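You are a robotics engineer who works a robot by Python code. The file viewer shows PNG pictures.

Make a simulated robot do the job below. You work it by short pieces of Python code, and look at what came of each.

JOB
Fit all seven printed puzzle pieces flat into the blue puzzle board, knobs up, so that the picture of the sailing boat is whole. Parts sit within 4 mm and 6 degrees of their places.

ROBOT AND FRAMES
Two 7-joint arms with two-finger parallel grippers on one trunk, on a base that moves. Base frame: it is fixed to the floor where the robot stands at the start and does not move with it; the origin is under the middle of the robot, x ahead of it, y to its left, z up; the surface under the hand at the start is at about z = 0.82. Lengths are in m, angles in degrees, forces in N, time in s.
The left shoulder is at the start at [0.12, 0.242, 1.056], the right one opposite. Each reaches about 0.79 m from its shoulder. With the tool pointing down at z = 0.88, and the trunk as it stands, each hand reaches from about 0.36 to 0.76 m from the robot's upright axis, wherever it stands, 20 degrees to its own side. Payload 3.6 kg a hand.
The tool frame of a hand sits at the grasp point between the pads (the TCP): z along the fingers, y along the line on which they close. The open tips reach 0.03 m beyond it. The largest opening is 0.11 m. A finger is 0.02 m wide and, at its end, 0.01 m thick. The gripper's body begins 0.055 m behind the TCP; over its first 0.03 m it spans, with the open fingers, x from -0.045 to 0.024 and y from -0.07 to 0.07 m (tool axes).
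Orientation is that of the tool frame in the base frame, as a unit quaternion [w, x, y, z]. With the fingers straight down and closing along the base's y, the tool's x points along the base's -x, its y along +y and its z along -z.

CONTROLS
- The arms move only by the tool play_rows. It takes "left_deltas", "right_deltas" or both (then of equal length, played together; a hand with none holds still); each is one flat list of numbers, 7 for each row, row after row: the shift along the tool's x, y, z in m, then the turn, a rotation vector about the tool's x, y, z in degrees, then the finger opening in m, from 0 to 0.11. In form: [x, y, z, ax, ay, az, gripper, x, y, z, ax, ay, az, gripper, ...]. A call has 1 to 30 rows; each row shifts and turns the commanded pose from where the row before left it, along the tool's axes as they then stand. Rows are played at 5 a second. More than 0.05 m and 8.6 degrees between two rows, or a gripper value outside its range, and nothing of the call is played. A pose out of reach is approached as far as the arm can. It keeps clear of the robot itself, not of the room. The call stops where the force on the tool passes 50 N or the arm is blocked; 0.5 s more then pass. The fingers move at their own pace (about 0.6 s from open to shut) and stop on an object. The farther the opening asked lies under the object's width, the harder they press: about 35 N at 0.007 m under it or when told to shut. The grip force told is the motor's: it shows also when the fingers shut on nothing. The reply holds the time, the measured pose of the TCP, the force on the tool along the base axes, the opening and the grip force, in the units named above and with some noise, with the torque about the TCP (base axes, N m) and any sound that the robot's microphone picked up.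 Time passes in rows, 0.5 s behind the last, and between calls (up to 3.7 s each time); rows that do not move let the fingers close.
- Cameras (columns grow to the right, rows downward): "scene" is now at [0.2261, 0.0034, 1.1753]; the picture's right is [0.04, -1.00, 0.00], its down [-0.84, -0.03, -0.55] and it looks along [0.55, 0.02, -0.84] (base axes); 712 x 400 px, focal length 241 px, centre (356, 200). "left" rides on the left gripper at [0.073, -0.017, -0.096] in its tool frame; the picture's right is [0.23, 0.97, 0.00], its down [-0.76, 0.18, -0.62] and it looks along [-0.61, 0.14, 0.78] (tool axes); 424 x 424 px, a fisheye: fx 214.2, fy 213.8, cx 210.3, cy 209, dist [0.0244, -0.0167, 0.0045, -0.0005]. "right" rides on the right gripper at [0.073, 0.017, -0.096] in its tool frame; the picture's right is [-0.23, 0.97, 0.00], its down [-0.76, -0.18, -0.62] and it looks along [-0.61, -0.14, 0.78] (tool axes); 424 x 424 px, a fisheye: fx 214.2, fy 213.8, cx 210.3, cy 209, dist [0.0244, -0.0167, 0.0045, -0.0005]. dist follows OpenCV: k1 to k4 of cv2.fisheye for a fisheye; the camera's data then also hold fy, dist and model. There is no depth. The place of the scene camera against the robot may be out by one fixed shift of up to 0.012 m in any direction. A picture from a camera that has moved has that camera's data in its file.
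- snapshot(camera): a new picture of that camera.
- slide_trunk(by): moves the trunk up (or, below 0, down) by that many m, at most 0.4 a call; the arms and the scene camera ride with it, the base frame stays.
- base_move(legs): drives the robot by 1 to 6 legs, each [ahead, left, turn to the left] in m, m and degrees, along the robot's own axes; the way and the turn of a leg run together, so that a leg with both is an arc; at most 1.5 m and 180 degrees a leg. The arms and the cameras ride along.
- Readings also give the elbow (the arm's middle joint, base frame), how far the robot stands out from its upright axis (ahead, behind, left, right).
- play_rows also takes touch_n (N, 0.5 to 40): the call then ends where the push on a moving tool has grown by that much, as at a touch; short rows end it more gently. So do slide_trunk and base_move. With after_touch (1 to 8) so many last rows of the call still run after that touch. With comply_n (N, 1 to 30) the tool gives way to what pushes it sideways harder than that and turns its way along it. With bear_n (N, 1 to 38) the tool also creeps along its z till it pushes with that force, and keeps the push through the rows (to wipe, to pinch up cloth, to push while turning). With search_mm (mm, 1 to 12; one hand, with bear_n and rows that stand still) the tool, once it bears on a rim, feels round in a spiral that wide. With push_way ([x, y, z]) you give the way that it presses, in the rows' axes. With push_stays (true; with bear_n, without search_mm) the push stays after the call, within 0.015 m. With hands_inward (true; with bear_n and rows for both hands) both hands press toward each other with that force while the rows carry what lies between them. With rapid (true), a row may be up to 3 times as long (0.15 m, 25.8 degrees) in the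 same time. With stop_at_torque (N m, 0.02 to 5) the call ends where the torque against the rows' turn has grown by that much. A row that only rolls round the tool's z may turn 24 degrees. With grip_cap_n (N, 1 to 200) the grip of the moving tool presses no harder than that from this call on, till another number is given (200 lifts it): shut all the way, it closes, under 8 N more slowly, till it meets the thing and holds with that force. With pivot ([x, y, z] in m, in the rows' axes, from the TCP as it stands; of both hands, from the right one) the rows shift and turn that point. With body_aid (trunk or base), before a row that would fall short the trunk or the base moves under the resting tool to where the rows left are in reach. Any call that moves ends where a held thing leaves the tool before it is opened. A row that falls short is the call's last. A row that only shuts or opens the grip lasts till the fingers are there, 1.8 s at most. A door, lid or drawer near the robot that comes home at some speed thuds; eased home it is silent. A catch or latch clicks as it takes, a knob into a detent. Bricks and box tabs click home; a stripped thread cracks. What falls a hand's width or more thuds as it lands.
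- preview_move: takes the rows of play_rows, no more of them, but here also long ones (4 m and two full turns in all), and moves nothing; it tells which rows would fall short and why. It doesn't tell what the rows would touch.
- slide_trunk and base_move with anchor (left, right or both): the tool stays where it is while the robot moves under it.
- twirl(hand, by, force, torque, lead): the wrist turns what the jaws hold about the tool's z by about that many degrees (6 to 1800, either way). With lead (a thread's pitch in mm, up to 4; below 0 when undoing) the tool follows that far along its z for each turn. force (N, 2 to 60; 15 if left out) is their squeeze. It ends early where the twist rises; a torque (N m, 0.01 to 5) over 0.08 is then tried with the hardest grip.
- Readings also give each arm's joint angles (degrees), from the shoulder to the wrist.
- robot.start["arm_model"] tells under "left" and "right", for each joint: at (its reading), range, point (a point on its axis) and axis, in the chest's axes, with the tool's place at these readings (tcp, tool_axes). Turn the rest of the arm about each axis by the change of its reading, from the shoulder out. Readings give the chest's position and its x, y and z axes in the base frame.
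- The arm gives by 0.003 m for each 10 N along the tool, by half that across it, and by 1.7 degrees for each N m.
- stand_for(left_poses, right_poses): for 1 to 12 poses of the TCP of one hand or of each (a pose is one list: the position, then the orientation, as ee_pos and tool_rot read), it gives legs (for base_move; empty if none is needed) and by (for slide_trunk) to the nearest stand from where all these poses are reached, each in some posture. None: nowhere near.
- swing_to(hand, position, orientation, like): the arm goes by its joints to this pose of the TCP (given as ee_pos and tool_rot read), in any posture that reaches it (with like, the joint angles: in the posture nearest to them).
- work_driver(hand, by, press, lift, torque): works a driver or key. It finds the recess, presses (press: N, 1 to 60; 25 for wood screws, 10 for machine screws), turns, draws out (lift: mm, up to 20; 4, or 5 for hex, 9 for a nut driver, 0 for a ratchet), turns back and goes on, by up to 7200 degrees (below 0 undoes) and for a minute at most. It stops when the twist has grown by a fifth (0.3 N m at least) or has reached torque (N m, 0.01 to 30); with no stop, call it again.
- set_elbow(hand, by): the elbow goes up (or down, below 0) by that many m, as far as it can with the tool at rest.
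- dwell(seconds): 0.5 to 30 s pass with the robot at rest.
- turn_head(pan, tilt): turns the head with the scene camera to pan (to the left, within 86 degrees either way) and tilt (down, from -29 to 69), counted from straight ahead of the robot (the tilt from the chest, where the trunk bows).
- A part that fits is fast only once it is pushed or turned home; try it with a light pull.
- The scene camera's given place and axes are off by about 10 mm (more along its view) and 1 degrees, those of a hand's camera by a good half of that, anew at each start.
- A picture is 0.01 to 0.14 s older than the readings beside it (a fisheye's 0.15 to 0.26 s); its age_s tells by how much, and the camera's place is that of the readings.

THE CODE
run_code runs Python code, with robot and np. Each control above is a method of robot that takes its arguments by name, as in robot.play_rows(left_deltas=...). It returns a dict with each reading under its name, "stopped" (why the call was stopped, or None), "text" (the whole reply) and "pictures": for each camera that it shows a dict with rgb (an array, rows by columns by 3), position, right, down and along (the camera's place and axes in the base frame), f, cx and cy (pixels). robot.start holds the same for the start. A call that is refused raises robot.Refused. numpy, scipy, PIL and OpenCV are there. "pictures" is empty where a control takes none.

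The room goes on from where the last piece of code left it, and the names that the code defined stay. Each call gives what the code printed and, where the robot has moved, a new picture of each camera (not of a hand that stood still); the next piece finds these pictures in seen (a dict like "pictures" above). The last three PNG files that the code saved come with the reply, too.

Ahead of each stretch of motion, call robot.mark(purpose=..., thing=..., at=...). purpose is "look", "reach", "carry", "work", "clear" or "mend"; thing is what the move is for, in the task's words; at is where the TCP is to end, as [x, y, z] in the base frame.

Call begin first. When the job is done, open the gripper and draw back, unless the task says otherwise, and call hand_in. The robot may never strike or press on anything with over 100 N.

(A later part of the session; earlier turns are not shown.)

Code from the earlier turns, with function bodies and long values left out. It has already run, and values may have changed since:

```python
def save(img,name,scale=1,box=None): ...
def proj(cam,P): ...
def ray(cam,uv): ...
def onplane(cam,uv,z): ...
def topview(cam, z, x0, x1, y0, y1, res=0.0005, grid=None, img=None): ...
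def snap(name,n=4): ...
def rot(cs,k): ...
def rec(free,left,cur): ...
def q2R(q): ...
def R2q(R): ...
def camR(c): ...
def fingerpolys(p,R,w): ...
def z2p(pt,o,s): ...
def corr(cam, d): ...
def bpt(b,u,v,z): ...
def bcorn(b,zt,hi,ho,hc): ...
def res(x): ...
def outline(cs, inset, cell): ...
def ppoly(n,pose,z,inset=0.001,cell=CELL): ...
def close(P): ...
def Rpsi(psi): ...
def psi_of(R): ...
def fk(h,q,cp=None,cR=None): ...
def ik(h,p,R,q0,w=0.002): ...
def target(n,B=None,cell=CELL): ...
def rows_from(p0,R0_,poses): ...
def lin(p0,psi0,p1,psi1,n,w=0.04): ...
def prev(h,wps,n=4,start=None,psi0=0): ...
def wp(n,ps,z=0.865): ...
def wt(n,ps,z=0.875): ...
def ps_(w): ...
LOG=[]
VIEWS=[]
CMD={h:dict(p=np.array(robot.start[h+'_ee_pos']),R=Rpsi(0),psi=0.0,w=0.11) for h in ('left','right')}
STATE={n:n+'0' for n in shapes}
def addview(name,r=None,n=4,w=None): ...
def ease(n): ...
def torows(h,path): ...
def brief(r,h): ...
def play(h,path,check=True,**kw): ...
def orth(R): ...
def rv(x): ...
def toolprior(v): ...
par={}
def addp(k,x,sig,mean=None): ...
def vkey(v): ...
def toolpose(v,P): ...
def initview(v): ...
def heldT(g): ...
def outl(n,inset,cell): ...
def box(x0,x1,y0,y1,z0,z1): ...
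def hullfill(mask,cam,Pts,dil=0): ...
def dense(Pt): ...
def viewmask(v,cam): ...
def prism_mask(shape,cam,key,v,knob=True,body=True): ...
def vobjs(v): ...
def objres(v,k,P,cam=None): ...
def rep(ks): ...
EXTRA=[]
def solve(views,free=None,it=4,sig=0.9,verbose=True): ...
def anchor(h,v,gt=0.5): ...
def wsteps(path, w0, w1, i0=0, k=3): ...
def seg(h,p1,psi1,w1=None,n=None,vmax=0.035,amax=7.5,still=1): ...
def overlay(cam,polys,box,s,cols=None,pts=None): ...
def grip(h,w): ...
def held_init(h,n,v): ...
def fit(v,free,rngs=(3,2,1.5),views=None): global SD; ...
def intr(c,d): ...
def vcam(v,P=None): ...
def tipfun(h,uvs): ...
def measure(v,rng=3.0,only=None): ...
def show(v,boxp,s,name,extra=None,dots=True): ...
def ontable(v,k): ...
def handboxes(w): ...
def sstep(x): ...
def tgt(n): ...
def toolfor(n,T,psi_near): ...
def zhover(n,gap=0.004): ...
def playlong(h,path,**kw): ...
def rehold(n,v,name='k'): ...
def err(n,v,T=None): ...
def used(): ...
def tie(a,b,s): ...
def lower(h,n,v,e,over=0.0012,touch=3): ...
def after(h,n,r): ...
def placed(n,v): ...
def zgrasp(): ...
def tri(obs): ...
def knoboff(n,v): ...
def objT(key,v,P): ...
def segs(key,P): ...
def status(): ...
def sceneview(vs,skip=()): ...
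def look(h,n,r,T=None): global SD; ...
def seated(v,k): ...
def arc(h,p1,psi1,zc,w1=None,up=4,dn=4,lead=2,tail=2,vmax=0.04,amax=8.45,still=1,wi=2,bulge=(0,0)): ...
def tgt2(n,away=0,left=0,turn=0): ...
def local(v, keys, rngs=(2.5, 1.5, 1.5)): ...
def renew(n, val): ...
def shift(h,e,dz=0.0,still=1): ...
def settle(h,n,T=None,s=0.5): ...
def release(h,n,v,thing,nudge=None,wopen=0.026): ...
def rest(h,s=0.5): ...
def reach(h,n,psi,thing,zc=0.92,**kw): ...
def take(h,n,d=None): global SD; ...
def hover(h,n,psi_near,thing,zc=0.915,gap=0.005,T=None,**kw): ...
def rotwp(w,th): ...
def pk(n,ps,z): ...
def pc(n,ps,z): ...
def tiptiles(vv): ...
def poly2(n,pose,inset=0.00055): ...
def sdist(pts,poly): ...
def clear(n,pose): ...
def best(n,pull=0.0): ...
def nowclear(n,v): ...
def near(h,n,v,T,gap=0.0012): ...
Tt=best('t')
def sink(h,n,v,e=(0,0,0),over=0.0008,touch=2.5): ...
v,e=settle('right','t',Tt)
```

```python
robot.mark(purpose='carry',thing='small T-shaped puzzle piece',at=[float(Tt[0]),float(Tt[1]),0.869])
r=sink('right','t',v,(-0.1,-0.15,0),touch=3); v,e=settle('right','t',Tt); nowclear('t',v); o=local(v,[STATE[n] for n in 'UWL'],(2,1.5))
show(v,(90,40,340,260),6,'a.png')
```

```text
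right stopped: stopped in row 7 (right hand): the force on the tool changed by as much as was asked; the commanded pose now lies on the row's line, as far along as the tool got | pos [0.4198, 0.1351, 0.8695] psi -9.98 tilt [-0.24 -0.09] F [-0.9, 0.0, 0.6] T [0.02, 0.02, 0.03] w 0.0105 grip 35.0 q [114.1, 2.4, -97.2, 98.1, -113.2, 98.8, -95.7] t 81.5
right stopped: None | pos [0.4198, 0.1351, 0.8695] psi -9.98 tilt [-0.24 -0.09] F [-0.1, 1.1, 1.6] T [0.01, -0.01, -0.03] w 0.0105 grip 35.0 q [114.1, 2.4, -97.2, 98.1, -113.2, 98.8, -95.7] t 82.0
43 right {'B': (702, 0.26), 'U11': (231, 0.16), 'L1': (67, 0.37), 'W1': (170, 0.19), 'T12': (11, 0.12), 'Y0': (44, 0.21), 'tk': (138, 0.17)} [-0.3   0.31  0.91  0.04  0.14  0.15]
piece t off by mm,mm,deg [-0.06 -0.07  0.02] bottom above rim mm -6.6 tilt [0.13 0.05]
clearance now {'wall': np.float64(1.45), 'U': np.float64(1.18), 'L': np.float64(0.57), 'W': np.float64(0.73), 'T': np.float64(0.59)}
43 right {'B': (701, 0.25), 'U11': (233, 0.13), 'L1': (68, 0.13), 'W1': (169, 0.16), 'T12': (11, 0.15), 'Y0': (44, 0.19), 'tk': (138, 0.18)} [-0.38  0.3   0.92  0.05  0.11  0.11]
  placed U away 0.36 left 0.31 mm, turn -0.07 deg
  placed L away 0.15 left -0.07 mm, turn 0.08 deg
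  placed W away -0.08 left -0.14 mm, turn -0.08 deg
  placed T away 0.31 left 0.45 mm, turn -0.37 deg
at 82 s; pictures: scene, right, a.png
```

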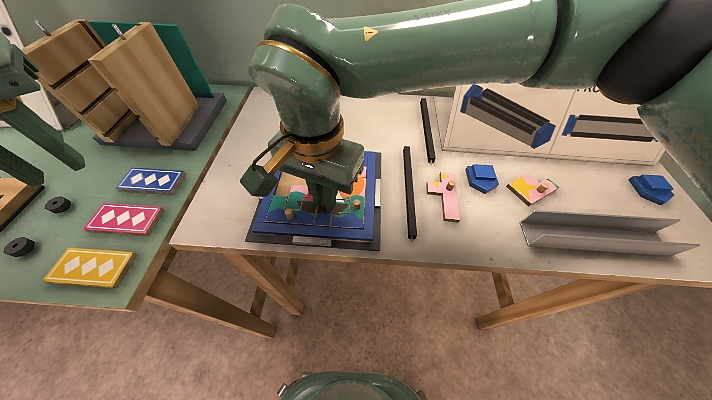

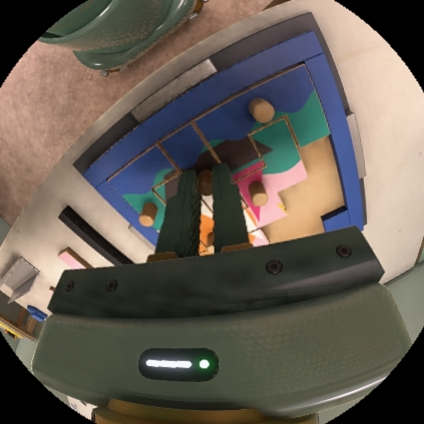

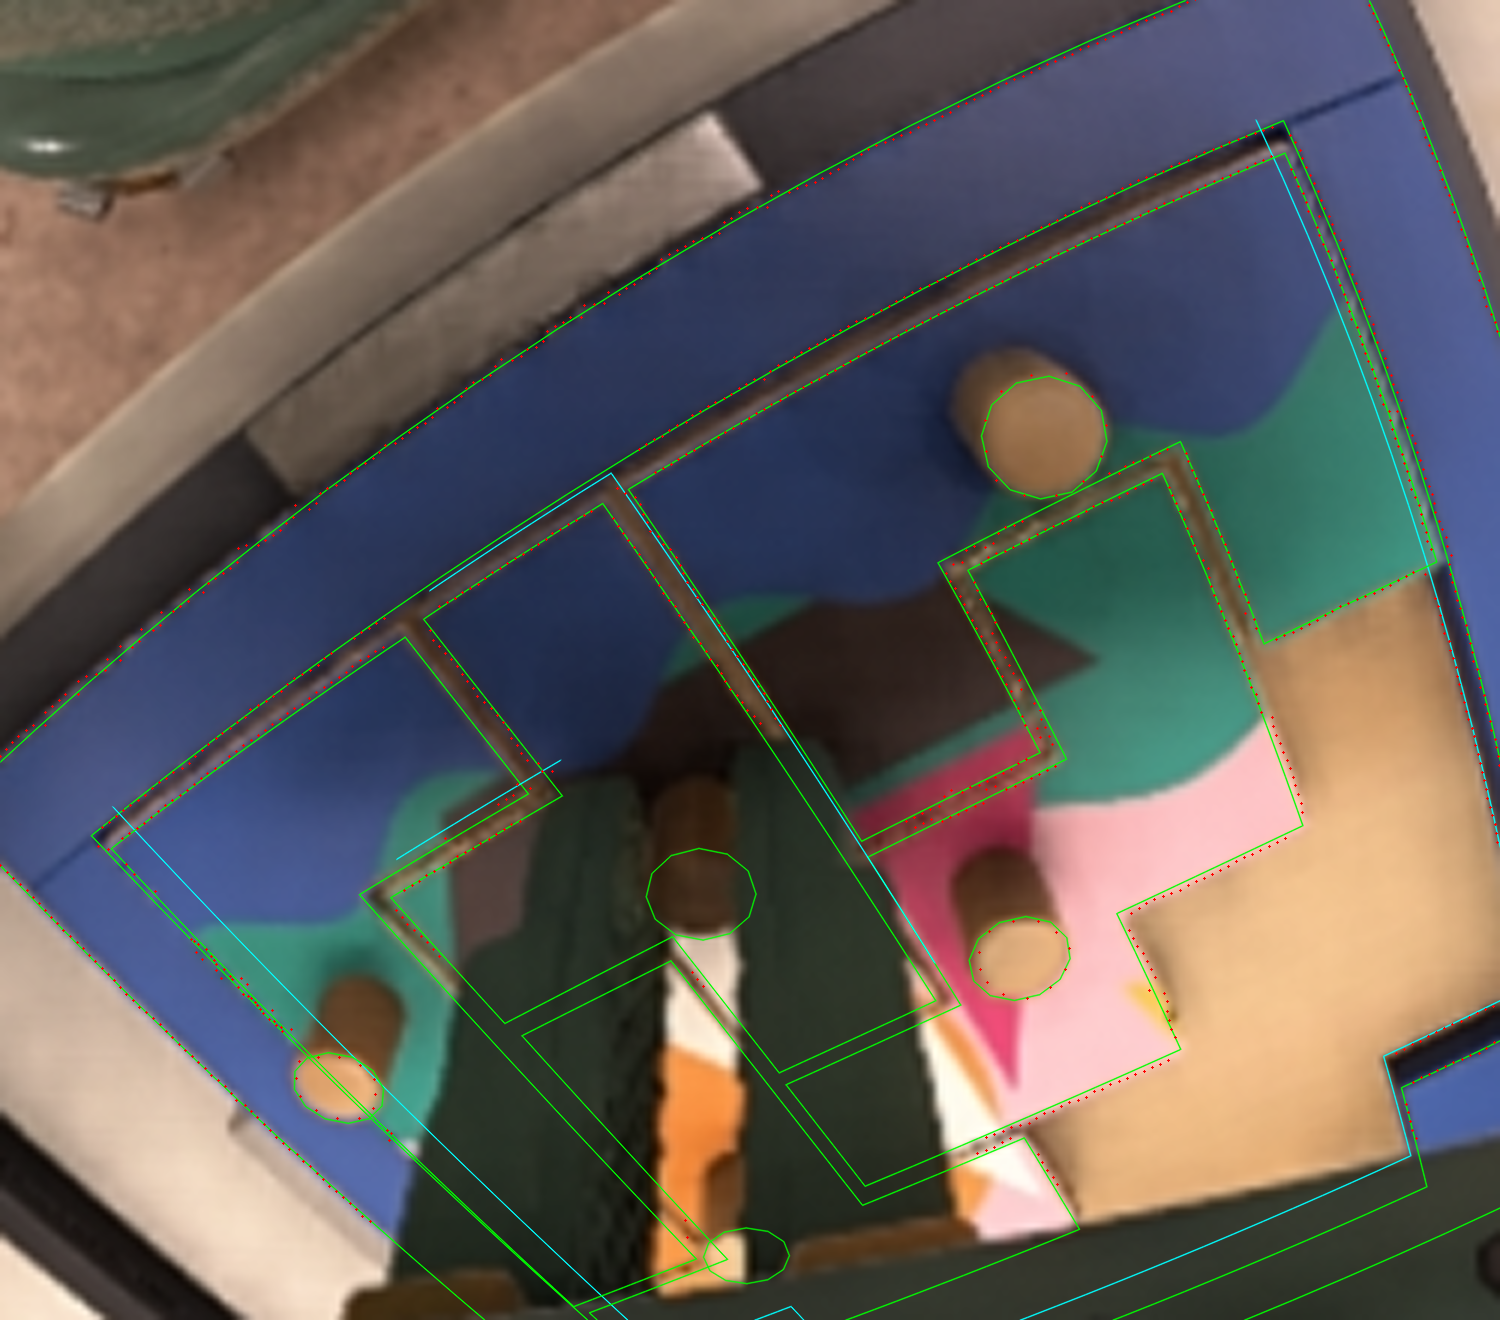

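```python
EXTRA.append(seated(v,'tk'))
for i in (40,41,42): VIEWS[i].pop('meas',None)
SD=solve(used(),it=2,verbose=False); status()
r=release('right','t',v,'small T-shaped puzzle piece',wopen=0.022)
v,vs=reach('right','Y',-98,'Y-shaped puzzle piece',dz=0.0008)
keep={k:par[k].copy() for k in vs['state'].values() if k[1]=='1'}
sceneview(vs,('Y0','P0')); status(); show(vs,(240,135,390,260),8,'b.png'); par.update({k:keep[k] for k in keep})
```

```text
placed U away 0.35 left 0.35 mm, turn -0.10 deg
  placed L away 0.22 left -0.28 mm, turn -0.34 deg
  placed W away -0.16 left -0.16 mm, turn -0.12 deg
  placed T away 0.33 left 0.45 mm, turn -0.38 deg
anchor [-0.4  -0.66  0.62] 0.09 [-0.05  0.23  0.  ]
right stopped: None | pos [0.418, 0.1357, 0.8689] psi -9.76 tilt [ 0.22 -0.13] F [0.1, -0.3, -0.8] T [0.02, 0.01, 0.01] w 0.0224 grip 0.1 q [114.1, 2.4, -97.3, 98.5, -113.6, 98.6, -95.1] t 82.6
right stopped: None | pos [0.5072, -0.0682, 0.8606] psi -97.70 tilt [ 0.06 -0.25] F [0.4, -0.4, -0.3] T [-0.04, -0.02, 0.01] w 0.032 grip 0.0 q [109.0, 40.3, -94.4, 113.8, -122.4, 105.2, -32.0] t 86.6
44 right {'B': (104, 0.06), 'Y0': (243, 0.26)} [-0.07  0.5   1.65  0.07  0.06  0.01]
knob base in the tool frame, mm [ 0.4   0.57 33.39]
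45 scene {'B': (494, 0.16), 'U11': (88, 0.23), 'L1': (91, 0.26), 'W1': (72, 0.24), 'T12': (78, 0.18), 't1': (66, 0.26)} [ 0.09 -0.13 -0.32  0.02  0.03  0.  ]
  placed U away 0.55 left 0.21 mm, turn -0.07 deg
  placed L away 0.35 left -0.62 mm, turn -0.14 deg
  placed W away 0.20 left -0.33 mm, turn 0.14 deg
  placed T away 0.65 left -0.46 mm, turn 0.44 deg
  placed t away -0.00 left -0.46 mm, turn -0.14 deg
at 87 s; pictures: scene, right, a.png, b.png
```

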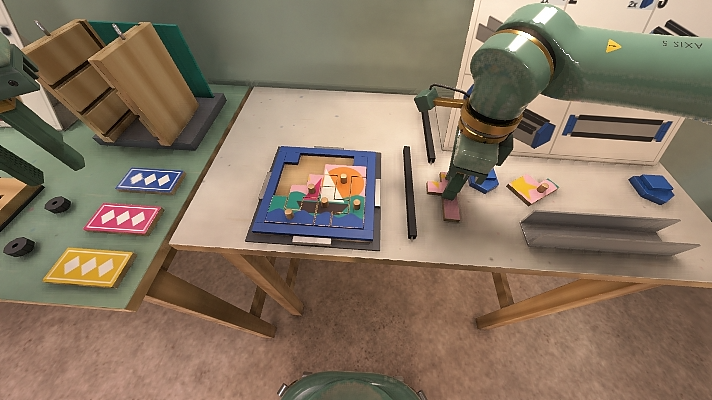

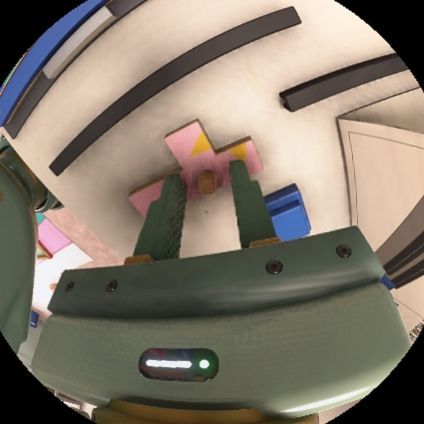

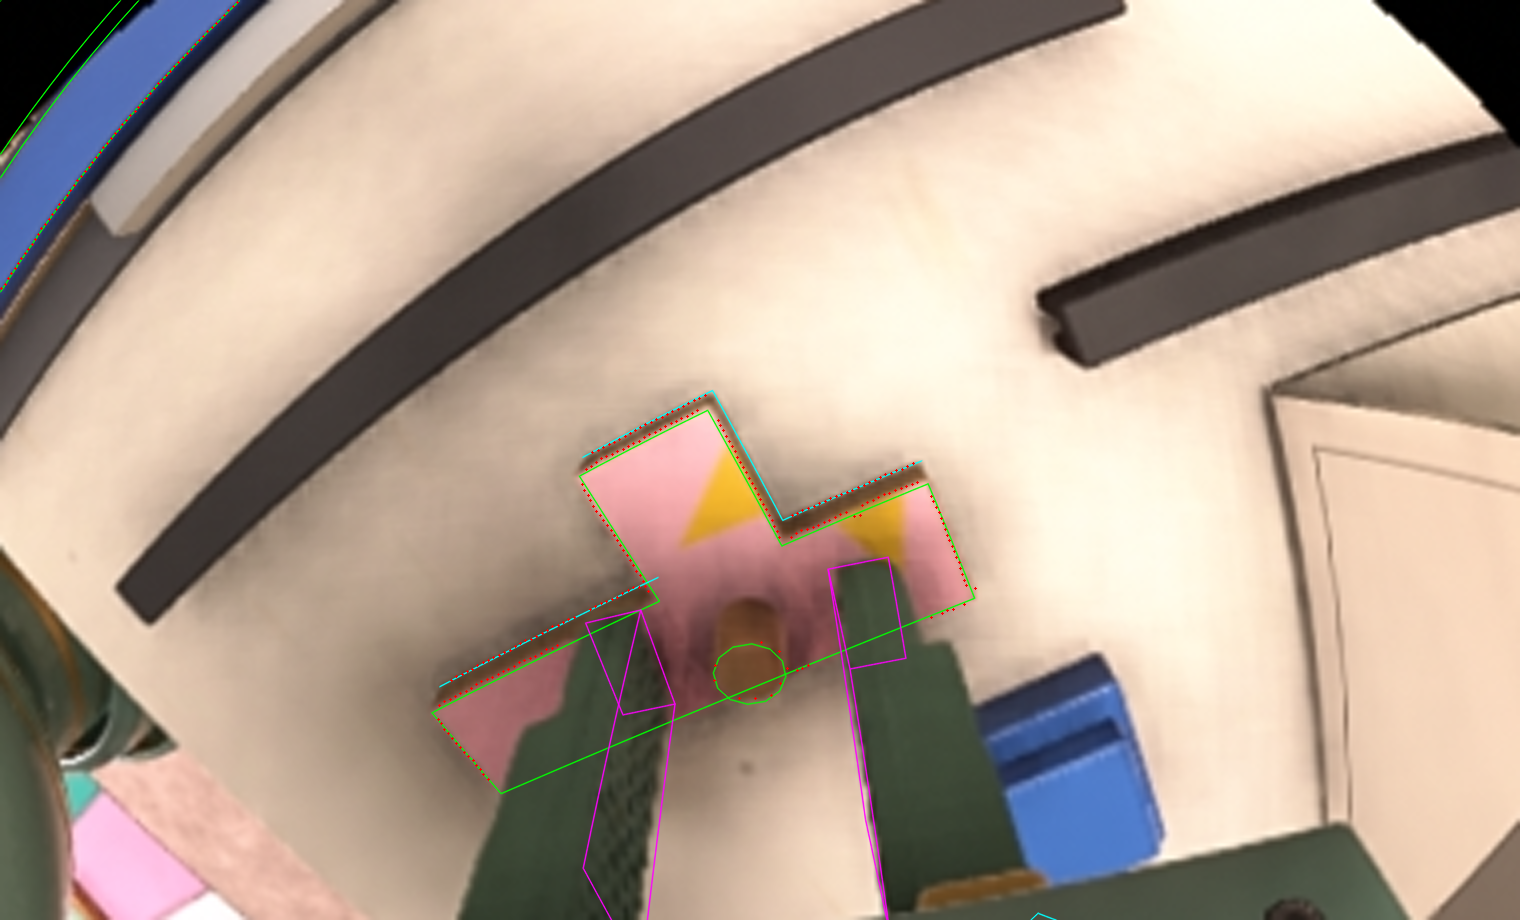

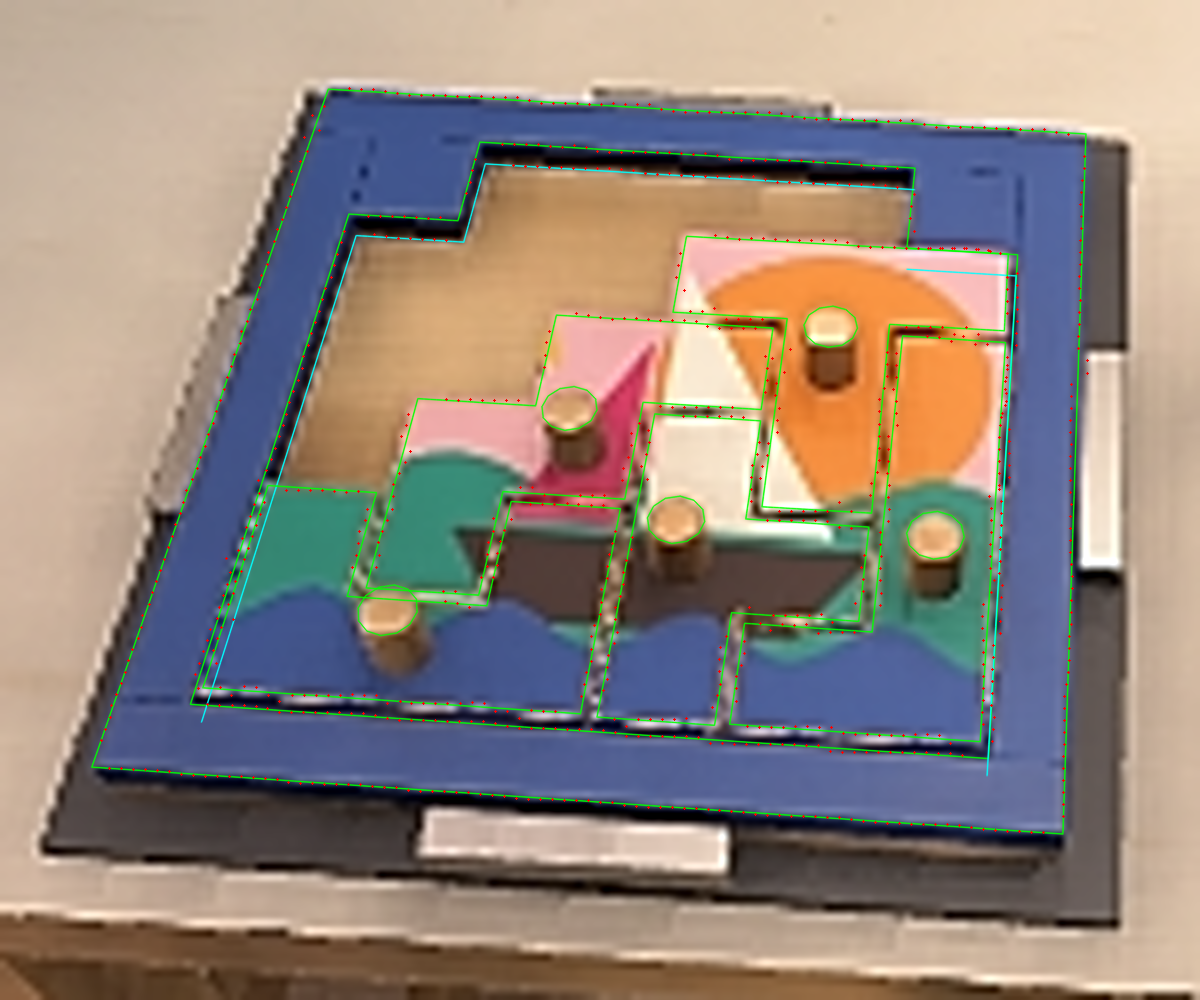

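```python
VIEWS[44].pop('meas'); loc={k:None for k in keep}
fit(vs,[vkey(vs)]+list(keep),(1.5,)); loc={k:par[k].copy() for k in keep}; par.update(keep)
for n in 'UWTLt':
    k0=STATE[n]; k=renew(n,(loc[k0]+keep[k0])/2); vs['state'][n]=k; vs['meas'][k]=vs['meas'].pop(k0)
v=take('right','Y'); show(v,(110,100,290,240),7,'b.png'); anchor('right',v)
assert 0.008<LOG[-1][2]['right_width']<0.013
TY=tgt2('Y',0.3,0.0,0)
v,e=hover('right','Y',-6,'Y-shaped puzzle piece',zc=0.92,gap=0.0045,T=TY,up=4,dn=4,tail=2,lead=3)
TY=best('Y',0.05); err('Y',v,TY); nowclear('Y',v)
show(v,(40,0,400,260),4.4,'a.png')
```

```text
45 scene {'B': (494, 0.15), 'U11': (87, 0.23), 'L1': (91, 0.27), 'W1': (74, 0.24), 'T12': (79, 0.16), 't1': (64, 0.26)} [ 0.1  -0.12 -0.31  0.02  0.03  0.  ]
right stopped: None | pos [0.5077, -0.0681, 0.861] psi -97.70 tilt [ 0.06 -0.25] F [0.1, 0.5, 0.2] T [-0.03, 0.01, 0.01] w 0.0107 grip 35.0 q [109.1, 40.3, -94.4, 113.6, -122.3, 105.2, -32.2] t 87.2
46 right {'B': (97, 0.06), 'Yh': (263, 0.14)} [ 0.01 -0.07  0.39  0.02 -0.02  0.02]
45 scene {'B': (494, 0.15), 'U12': (87, 0.23), 'W11': (74, 0.24), 'T13': (79, 0.17), 'L11': (91, 0.27), 't11': (64, 0.26)} [ 0.1  -0.11 -0.26  0.01  0.03  0.  ]
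46 right {'B': (97, 0.06), 'Yh': (263, 0.13)} [ 0.01 -0.05  0.34  0.02 -0.02  0.01]
m_right [0.00207, 0.00067, -0.00064, -0.00489, -0.00127, 0.00684, -0.00085, -0.00208, -0.37874, 0.80193, -0.00089] sd [0.00025, 0.00056, 0.00071, 0.0029, 0.00283, 0.00117, 0.00191, 0.00099, 0.65756, 0.56272, 0.00135]
Yh [-8e-05, 2e-05, 0.03269, 1.79596, 0.00044, 0.0023] sd [0.00031, 0.00019, 0.00079, 0.0028, 0.00286, 0.00313]
Pg [0.82787, 0.00861, 0.02599, 0.00138, 0.00063, 0.00565, 0.01527] sd [0.00074, 7e-05, 2e-05, 2e-05, 2e-05, 4e-05, 9e-05]
B [0.45489, 0.15427, 0.14494] sd [0.0001, 0.0001, 0.00068]
Bg [0.83551, 0.07897, 0.09396, 0.05301, 0.00739, 0.00167] sd [0.00073, 5e-05, 6e-05, 4e-05, 7e-05, 6e-05]
anchor [-0.49  0.35  0.03] 0.18 [-0.17  0.01  0.  ]
aim [0.5175 0.1765] -4.596195838995186 0.8813122393055162
right stopped: None | pos [0.519, 0.1773, 0.8818] psi -4.93 tilt [ 0.34 -0.13] F [-0.7, 0.5, 0.4] T [0.01, -0.05, 0.0] w 0.0107 grip 34.4 q [115.6, -6.2, -100.9, 67.5, -107.7, 99.6, -123.7] t 91.5
47 right {'B': (595, 0.24), 'U12': (144, 0.21), 'L11': (201, 0.16), 'W11': (257, 0.22), 'T13': (163, 0.2), 'Yk': (258, 0.15), 'P0': (36, 0.38), 't11': (209, 0.23)} [-0.37 -0.73  0.74  0.2   0.09  0.12]
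Yh [-8e-05, 2e-05, 0.03269, 1.79596, 0.00044, 0.0023] sd 
Yk [-5e-05, 8e-05, 0.03264, 1.79558, 0.00145, 0.00123] sd [0.00013, 9e-05, 0.00025, 0.00249, 0.00379, 0.00906]
piece Y off by mm,mm,deg [ 1.16 -0.19 -0.13] bottom above rim mm 5.1 tilt [-0.08 -0.03]
47 right {'B': (595, 0.12), 'U12': (144, 0.07), 'L11': (201, 0.16), 'W11': (257, 0.13), 'T13': (163, 0.17), 'Yk': (258, 0.15), 'P0': (36, 0.27), 't11': (209, 0.12)} [-0.28 -0.27  0.35 -0.01  0.08  0.07]
m_right [0.00202, 0.00075, -0.00076, -0.00401, -0.00055, 0.00659, -0.00077, -0.00164, -0.2246, 0.74942, -0.00036] sd [0.00022, 0.00053, 0.00068, 0.00243, 0.0024, 0.00107, 0.00182, 0.0009, 0.54303, 0.47514, 0.00115]
Yk [3e-05, 4e-05, 0.03257, 1.79571, 0.00144, 0.00212] sd [0.00028, 0.00017, 0.00075, 0.00277, 0.00401, 0.00801]
B [0.45489, 0.15426, 0.14485] sd [0.0001, 0.0001, 0.00066]
  placed U away 0.57 left 0.42 mm, turn -0.03 deg
  placed L away 0.47 left -0.36 mm, turn 0.07 deg
  placed W away 0.22 left -0.00 mm, turn 0.02 deg
  placed T away 0.73 left 0.06 mm, turn 0.14 deg
  placed t away 0.40 left -0.01 mm, turn -0.21 deg
piece Y off by mm,mm,deg [ 1.18  0.11 -0.18] bottom above rim mm 4.9 tilt [-0.04  0.17]
best Y [0.42 0.19 0.08] {'wall': np.float64(0.83), 'U': np.float64(52.92), 'L': np.float64(27.2), 'W': np.float64(1.29), 'T': np.float64(0.85), 't': np.float64(27.12)}
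piece Y off by mm,mm,deg [ 1.08 -0.08 -0.26] bottom above rim mm 4.9 tilt [-0.04  0.17]
clearance now {'wall': np.float64(-0.25), 'U': np.float64(53.97), 'L': np.float64(27.95), 'W': np.float64(2.32), 'T': np.float64(0.92), 't': np.float64(28.12)}
at 92 s; pictures: scene, right, b.png, a.png
```

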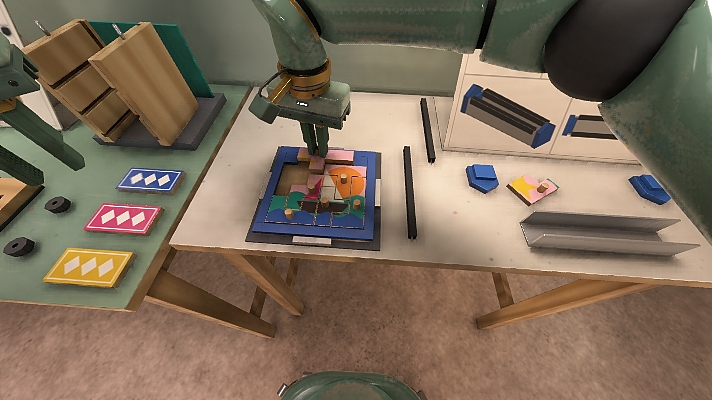

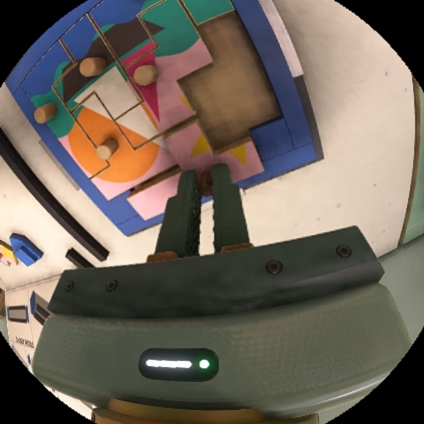

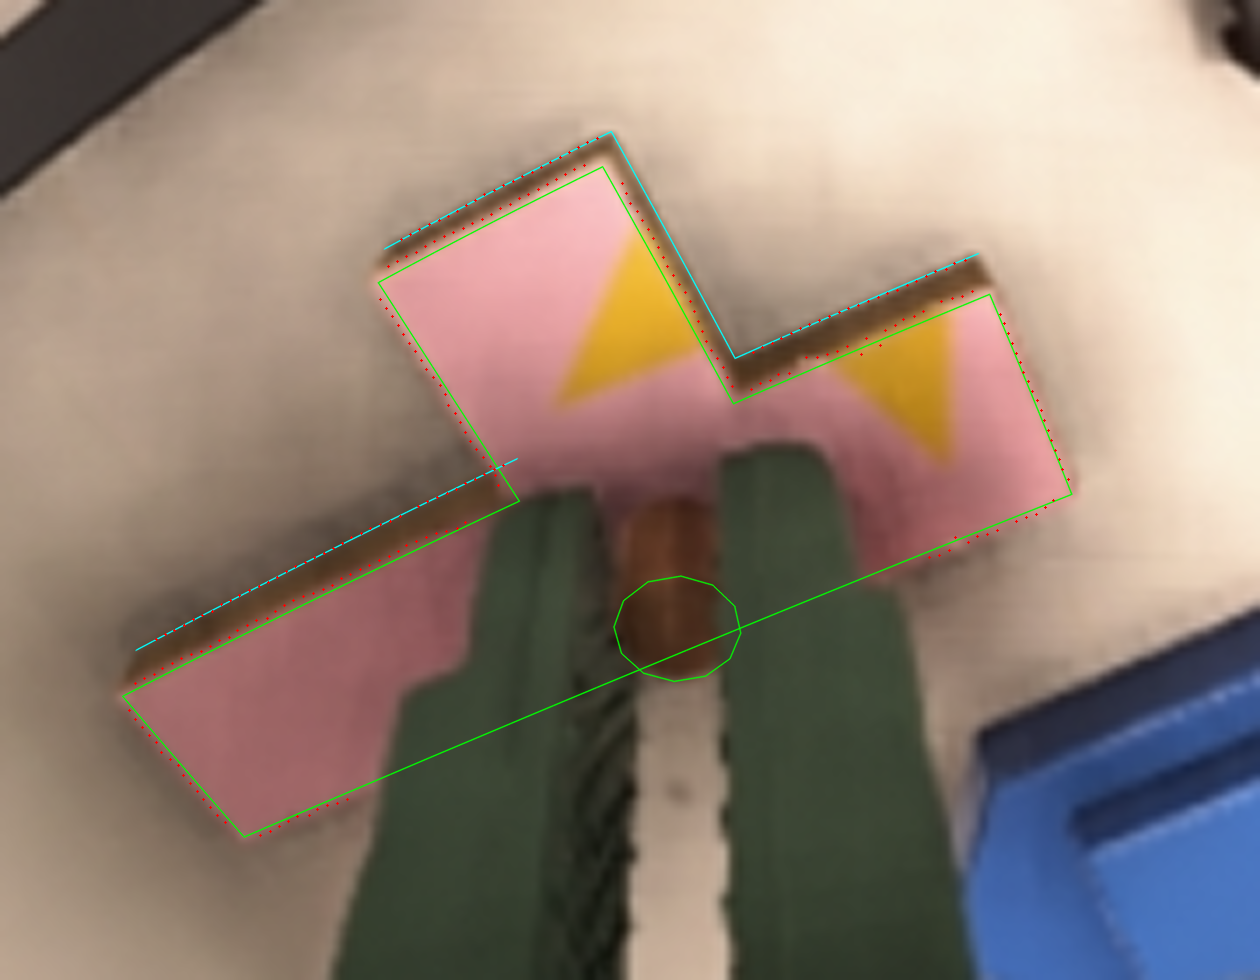

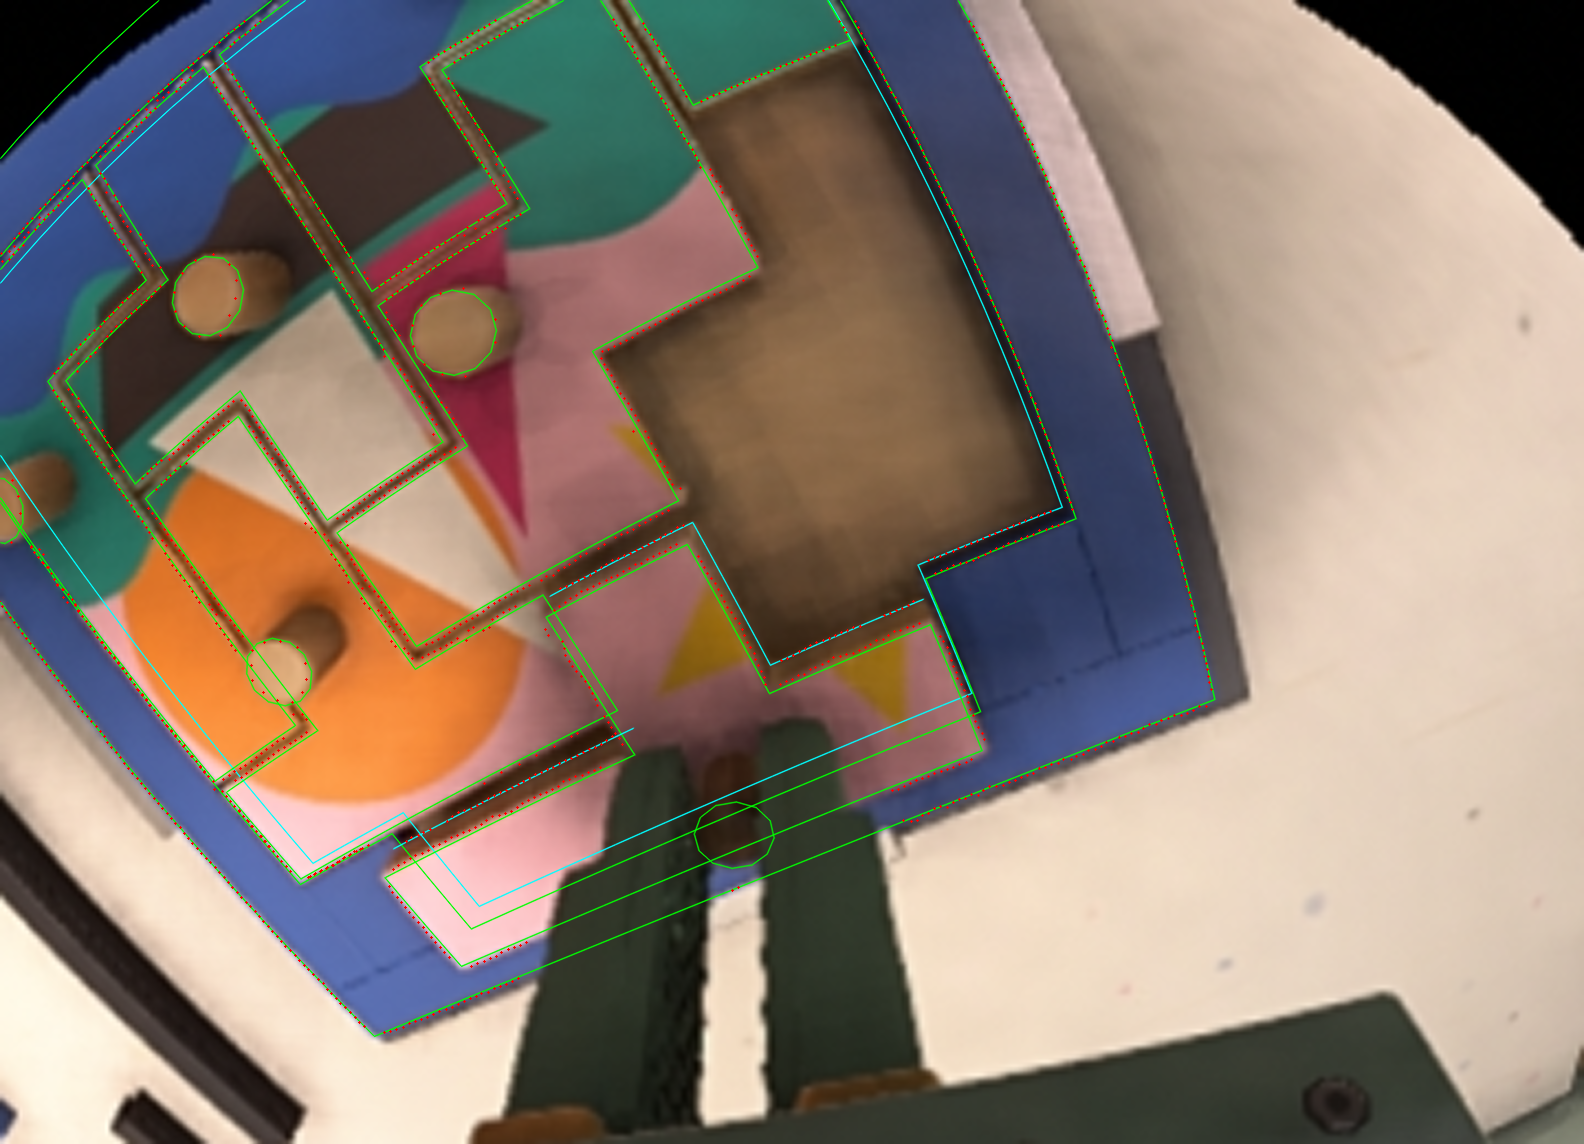

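```python
def near(h,n,v,T,gap=0.001,gain=1.0):
    e=err(n,v,T)*gain; t,R=objT(v['state'][n],v,par); dz=par['Bg'][0]+par['Bg'][5]+gap-(t[2]-par['Pg'][1])
    c=CMD[h]; p=c['p']-np.r_[e[:2]/1000,0]; a=c['psi']-e[2]
    play(h,[(p+[0,0,dz*0.6],a,c['w']),(p+[0,0,dz],a,c['w'])],check=False); v,e=settle(h,n,T); nowclear(n,v); return v,e
v,e=near('right','Y',v,TY,gain=0.8)
```

```text
piece Y off by mm,mm,deg [ 1.08 -0.08 -0.26] bottom above rim mm 4.9 tilt [-0.04  0.17]
right stopped: None | pos [0.5164, 0.177, 0.8796] psi -4.36 tilt [ 0.34 -0.13] F [-0.2, -0.1, -0.1] T [-0.01, -0.03, 0.02] w 0.0107 grip 35.8 q [115.5, -6.3, -101.0, 67.7, -107.7, 99.3, -123.8] t 92.7
right stopped: None | pos [0.5164, 0.177, 0.8797] psi -4.36 tilt [ 0.34 -0.13] F [-0.3, 0.4, -0.4] T [0.02, 0.01, -0.01] w 0.0107 grip 35.1 q [115.5, -6.3, -101.0, 67.7, -107.7, 99.3, -123.9] t 93.2
48 right {'B': (594, 0.12), 'U12': (146, 0.07), 'L11': (198, 0.16), 'W11': (238, 0.14), 'T13': (158, 0.15), 'Yk': (256, 0.14), 'P0': (32, 0.23), 't11': (211, 0.12)} [ 0.76 -0.32  0.23  0.    0.07  0.15]
piece Y off by mm,mm,deg [0.05 0.14 0.23] bottom above rim mm 2.9 tilt [-0.14  0.17]
clearance now {'wall': np.float64(0.48), 'U': np.float64(52.96), 'L': np.float64(27.54), 'W': np.float64(1.33), 'T': np.float64(1.05), 't': np.float64(27.26)}
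at 93 s; pictures: scene
```

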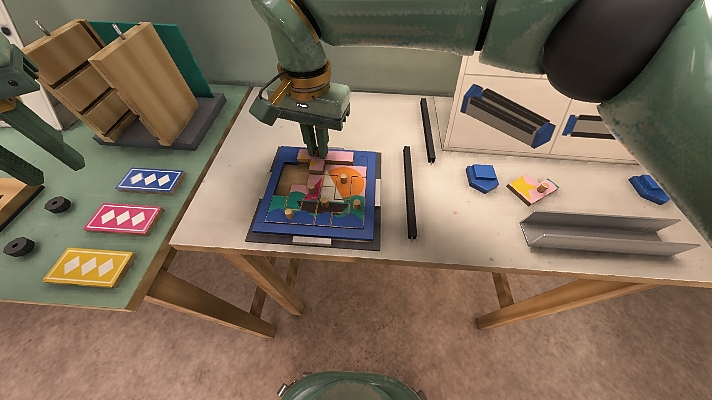

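```python
r=sink('right','Y',v,(0.15,0.05,0.1),touch=3); v,e=settle('right','Y',TY); nowclear('Y',v); o=local(v,[STATE[n] for n in 'UWTLt'],(2,1.5))
show(v,(40,0,400,260),4.4,'a.png')
```

```text
right stopped: stopped in row 9 (right hand): the force on the tool changed by as much as was asked; the commanded pose now lies on the row's line, as far along as the tool got | pos [0.5166, 0.1779, 0.8685] psi -4.36 tilt [ 0.34 -0.13] F [-0.3, 1.1, -0.5] T [-0.01, -0.01, 0.01] w 0.0107 grip 35.2 q [114.5, -6.2, -101.4, 67.9, -108.1, 98.4, -123.3] t 95.7
right stopped: None | pos [0.5166, 0.178, 0.8686] psi -4.36 tilt [ 0.34 -0.13] F [0.2, 0.8, 0.0] T [0.03, -0.01, 0.02] w 0.0107 grip 36.1 q [114.5, -6.2, -101.4, 67.9, -108.1, 98.4, -123.3] t 96.2
49 right {'B': (666, 0.14), 'U12': (140, 0.11), 'L11': (212, 0.14), 'W11': (242, 0.17), 'T13': (168, 0.24), 'Yk': (210, 0.19), 'P0': (25, 0.41), 't11': (222, 0.14)} [ 0.88 -0.83  1.34 -0.08  0.16  0.21]
piece Y off by mm,mm,deg [ 0.3  -0.48  0.32] bottom above rim mm -6.9 tilt [-0.12  0.3 ]
clearance now {'wall': np.float64(0.23), 'U': np.float64(53.09), 'L': np.float64(27.77), 'W': np.float64(1.46), 'T': np.float64(0.36), 't': np.float64(27.41)}
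49 right {'B': (655, 0.1), 'U12': (140, 0.09), 'L11': (211, 0.12), 'W11': (246, 0.14), 'T13': (168, 0.17), 'Yk': (210, 0.18), 'P0': (22, 0.39), 't11': (221, 0.11)} [ 0.96 -0.86  1.41 -0.08  0.11  0.13]
  placed U away 0.72 left 0.56 mm, turn -0.03 deg
  placed L away 0.54 left -0.14 mm, turn 0.08 deg
  placed W away 0.27 left 0.13 mm, turn -0.00 deg
  placed T away 0.79 left 0.04 mm, turn -0.05 deg
  placed t away 0.49 left 0.18 mm, turn -0.26 deg
at 96 s; pictures: scene, right, a.png
```

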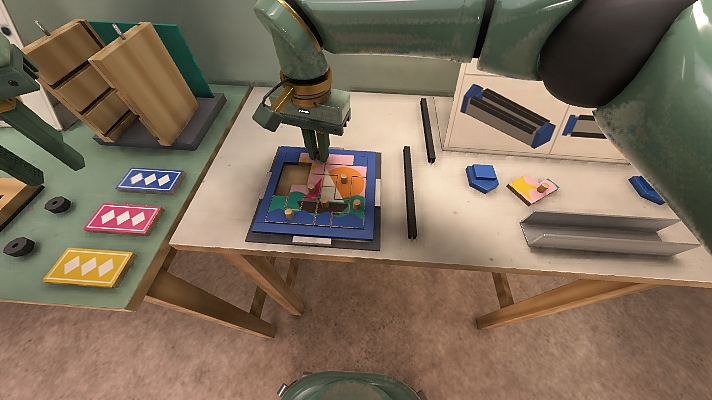

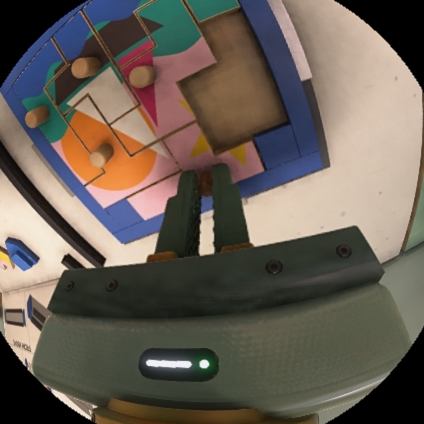

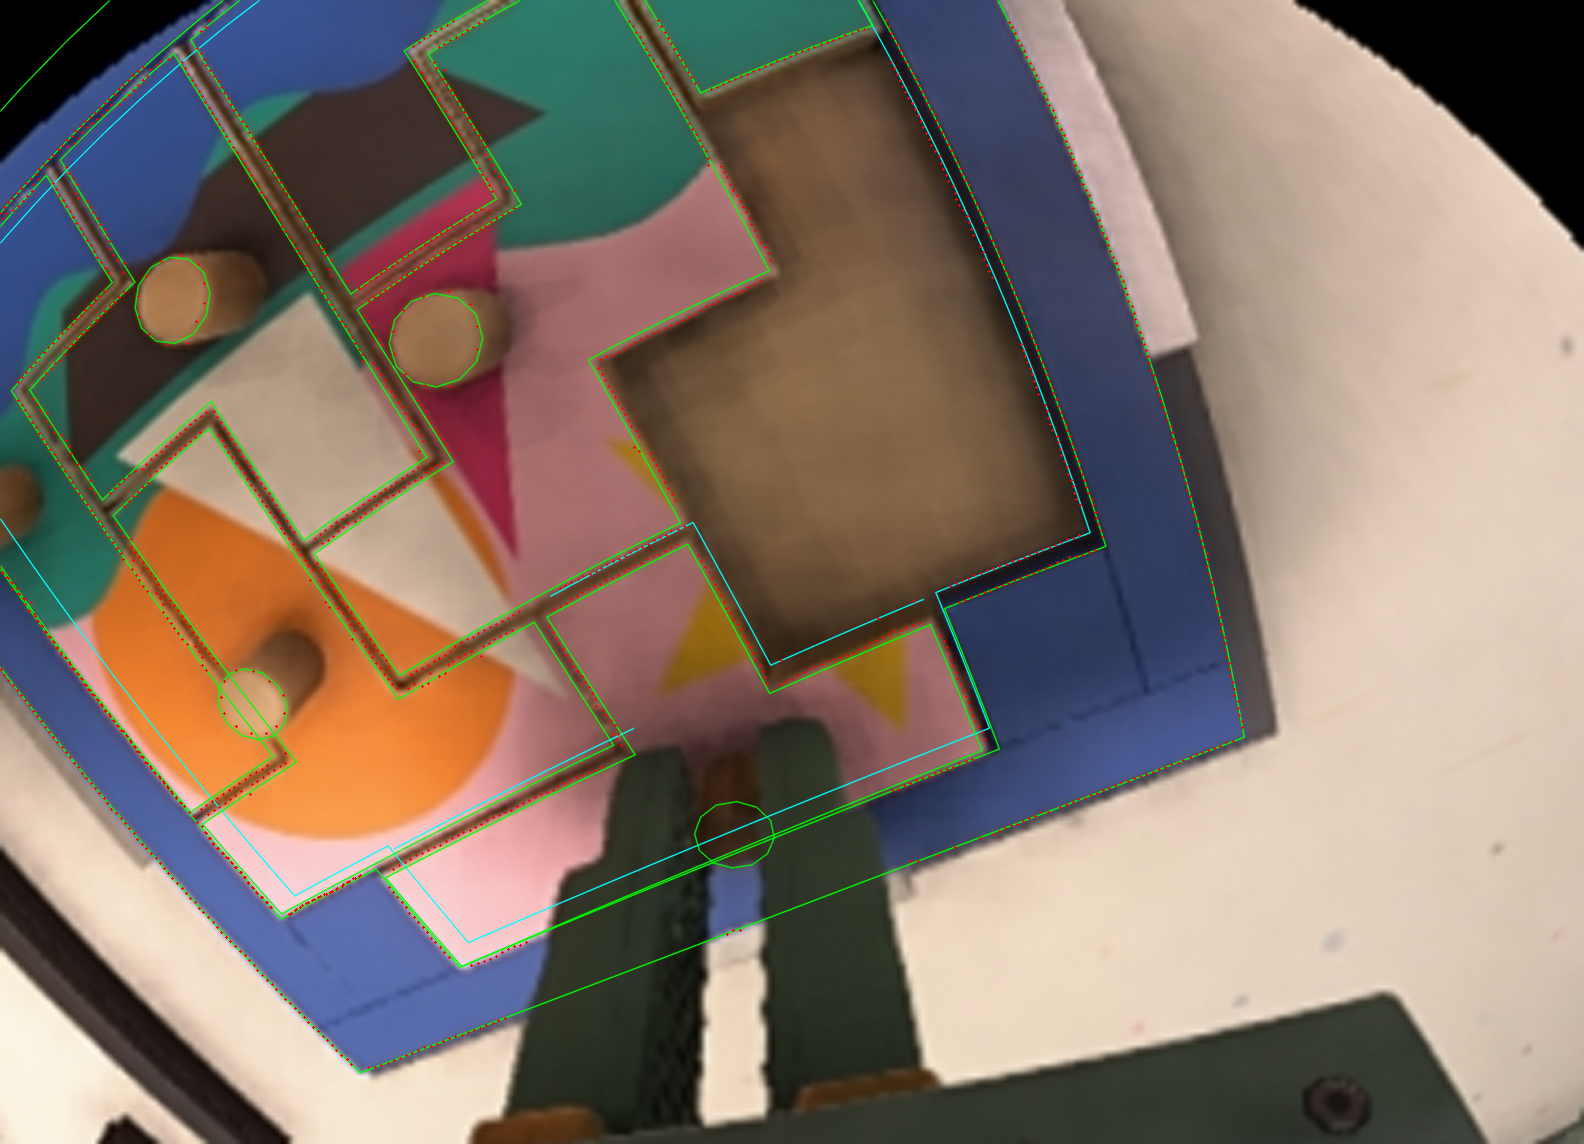

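```python
EXTRA.append(seated(v,'Yk'))
r=release('right','Y',v,'Y-shaped puzzle piece',wopen=0.022)
v,vs=reach('right','P',-15,'P-shaped puzzle piece with the star',zc=0.925,dz=0.0005)
```

```text
anchor [ 1.5  -0.28  1.5 ] 0.21 [-0.2  -0.14 -0.  ]
right stopped: None | pos [0.5161, 0.1781, 0.868] psi -4.36 tilt [ 0.22 -0.12] F [-0.4, 0.6, 0.8] T [-0.02, -0.03, 0.04] w 0.0213 grip 0.1 q [114.4, -6.2, -101.4, 68.0, -108.1, 98.3, -123.2] t 96.8
right stopped: None | pos [0.5357, -0.2296, 0.86] psi -14.95 tilt [ 0.11 -0.01] F [-0.1, 0.1, 0.3] T [-0.03, 0.01, 0.0] w 0.0318 grip 0.1 q [123.9, 64.2, -112.8, 114.3, -115.4, 96.6, -136.1] t 100.7
50 right {'P0': (183, 0.21)} [ 0.    0.    0.74 -0.01 -0.03  0.  ]
knob base in the tool frame, mm [-1.82  0.22 32.26]
at 101 s; pictures: scene, right, a.png
```

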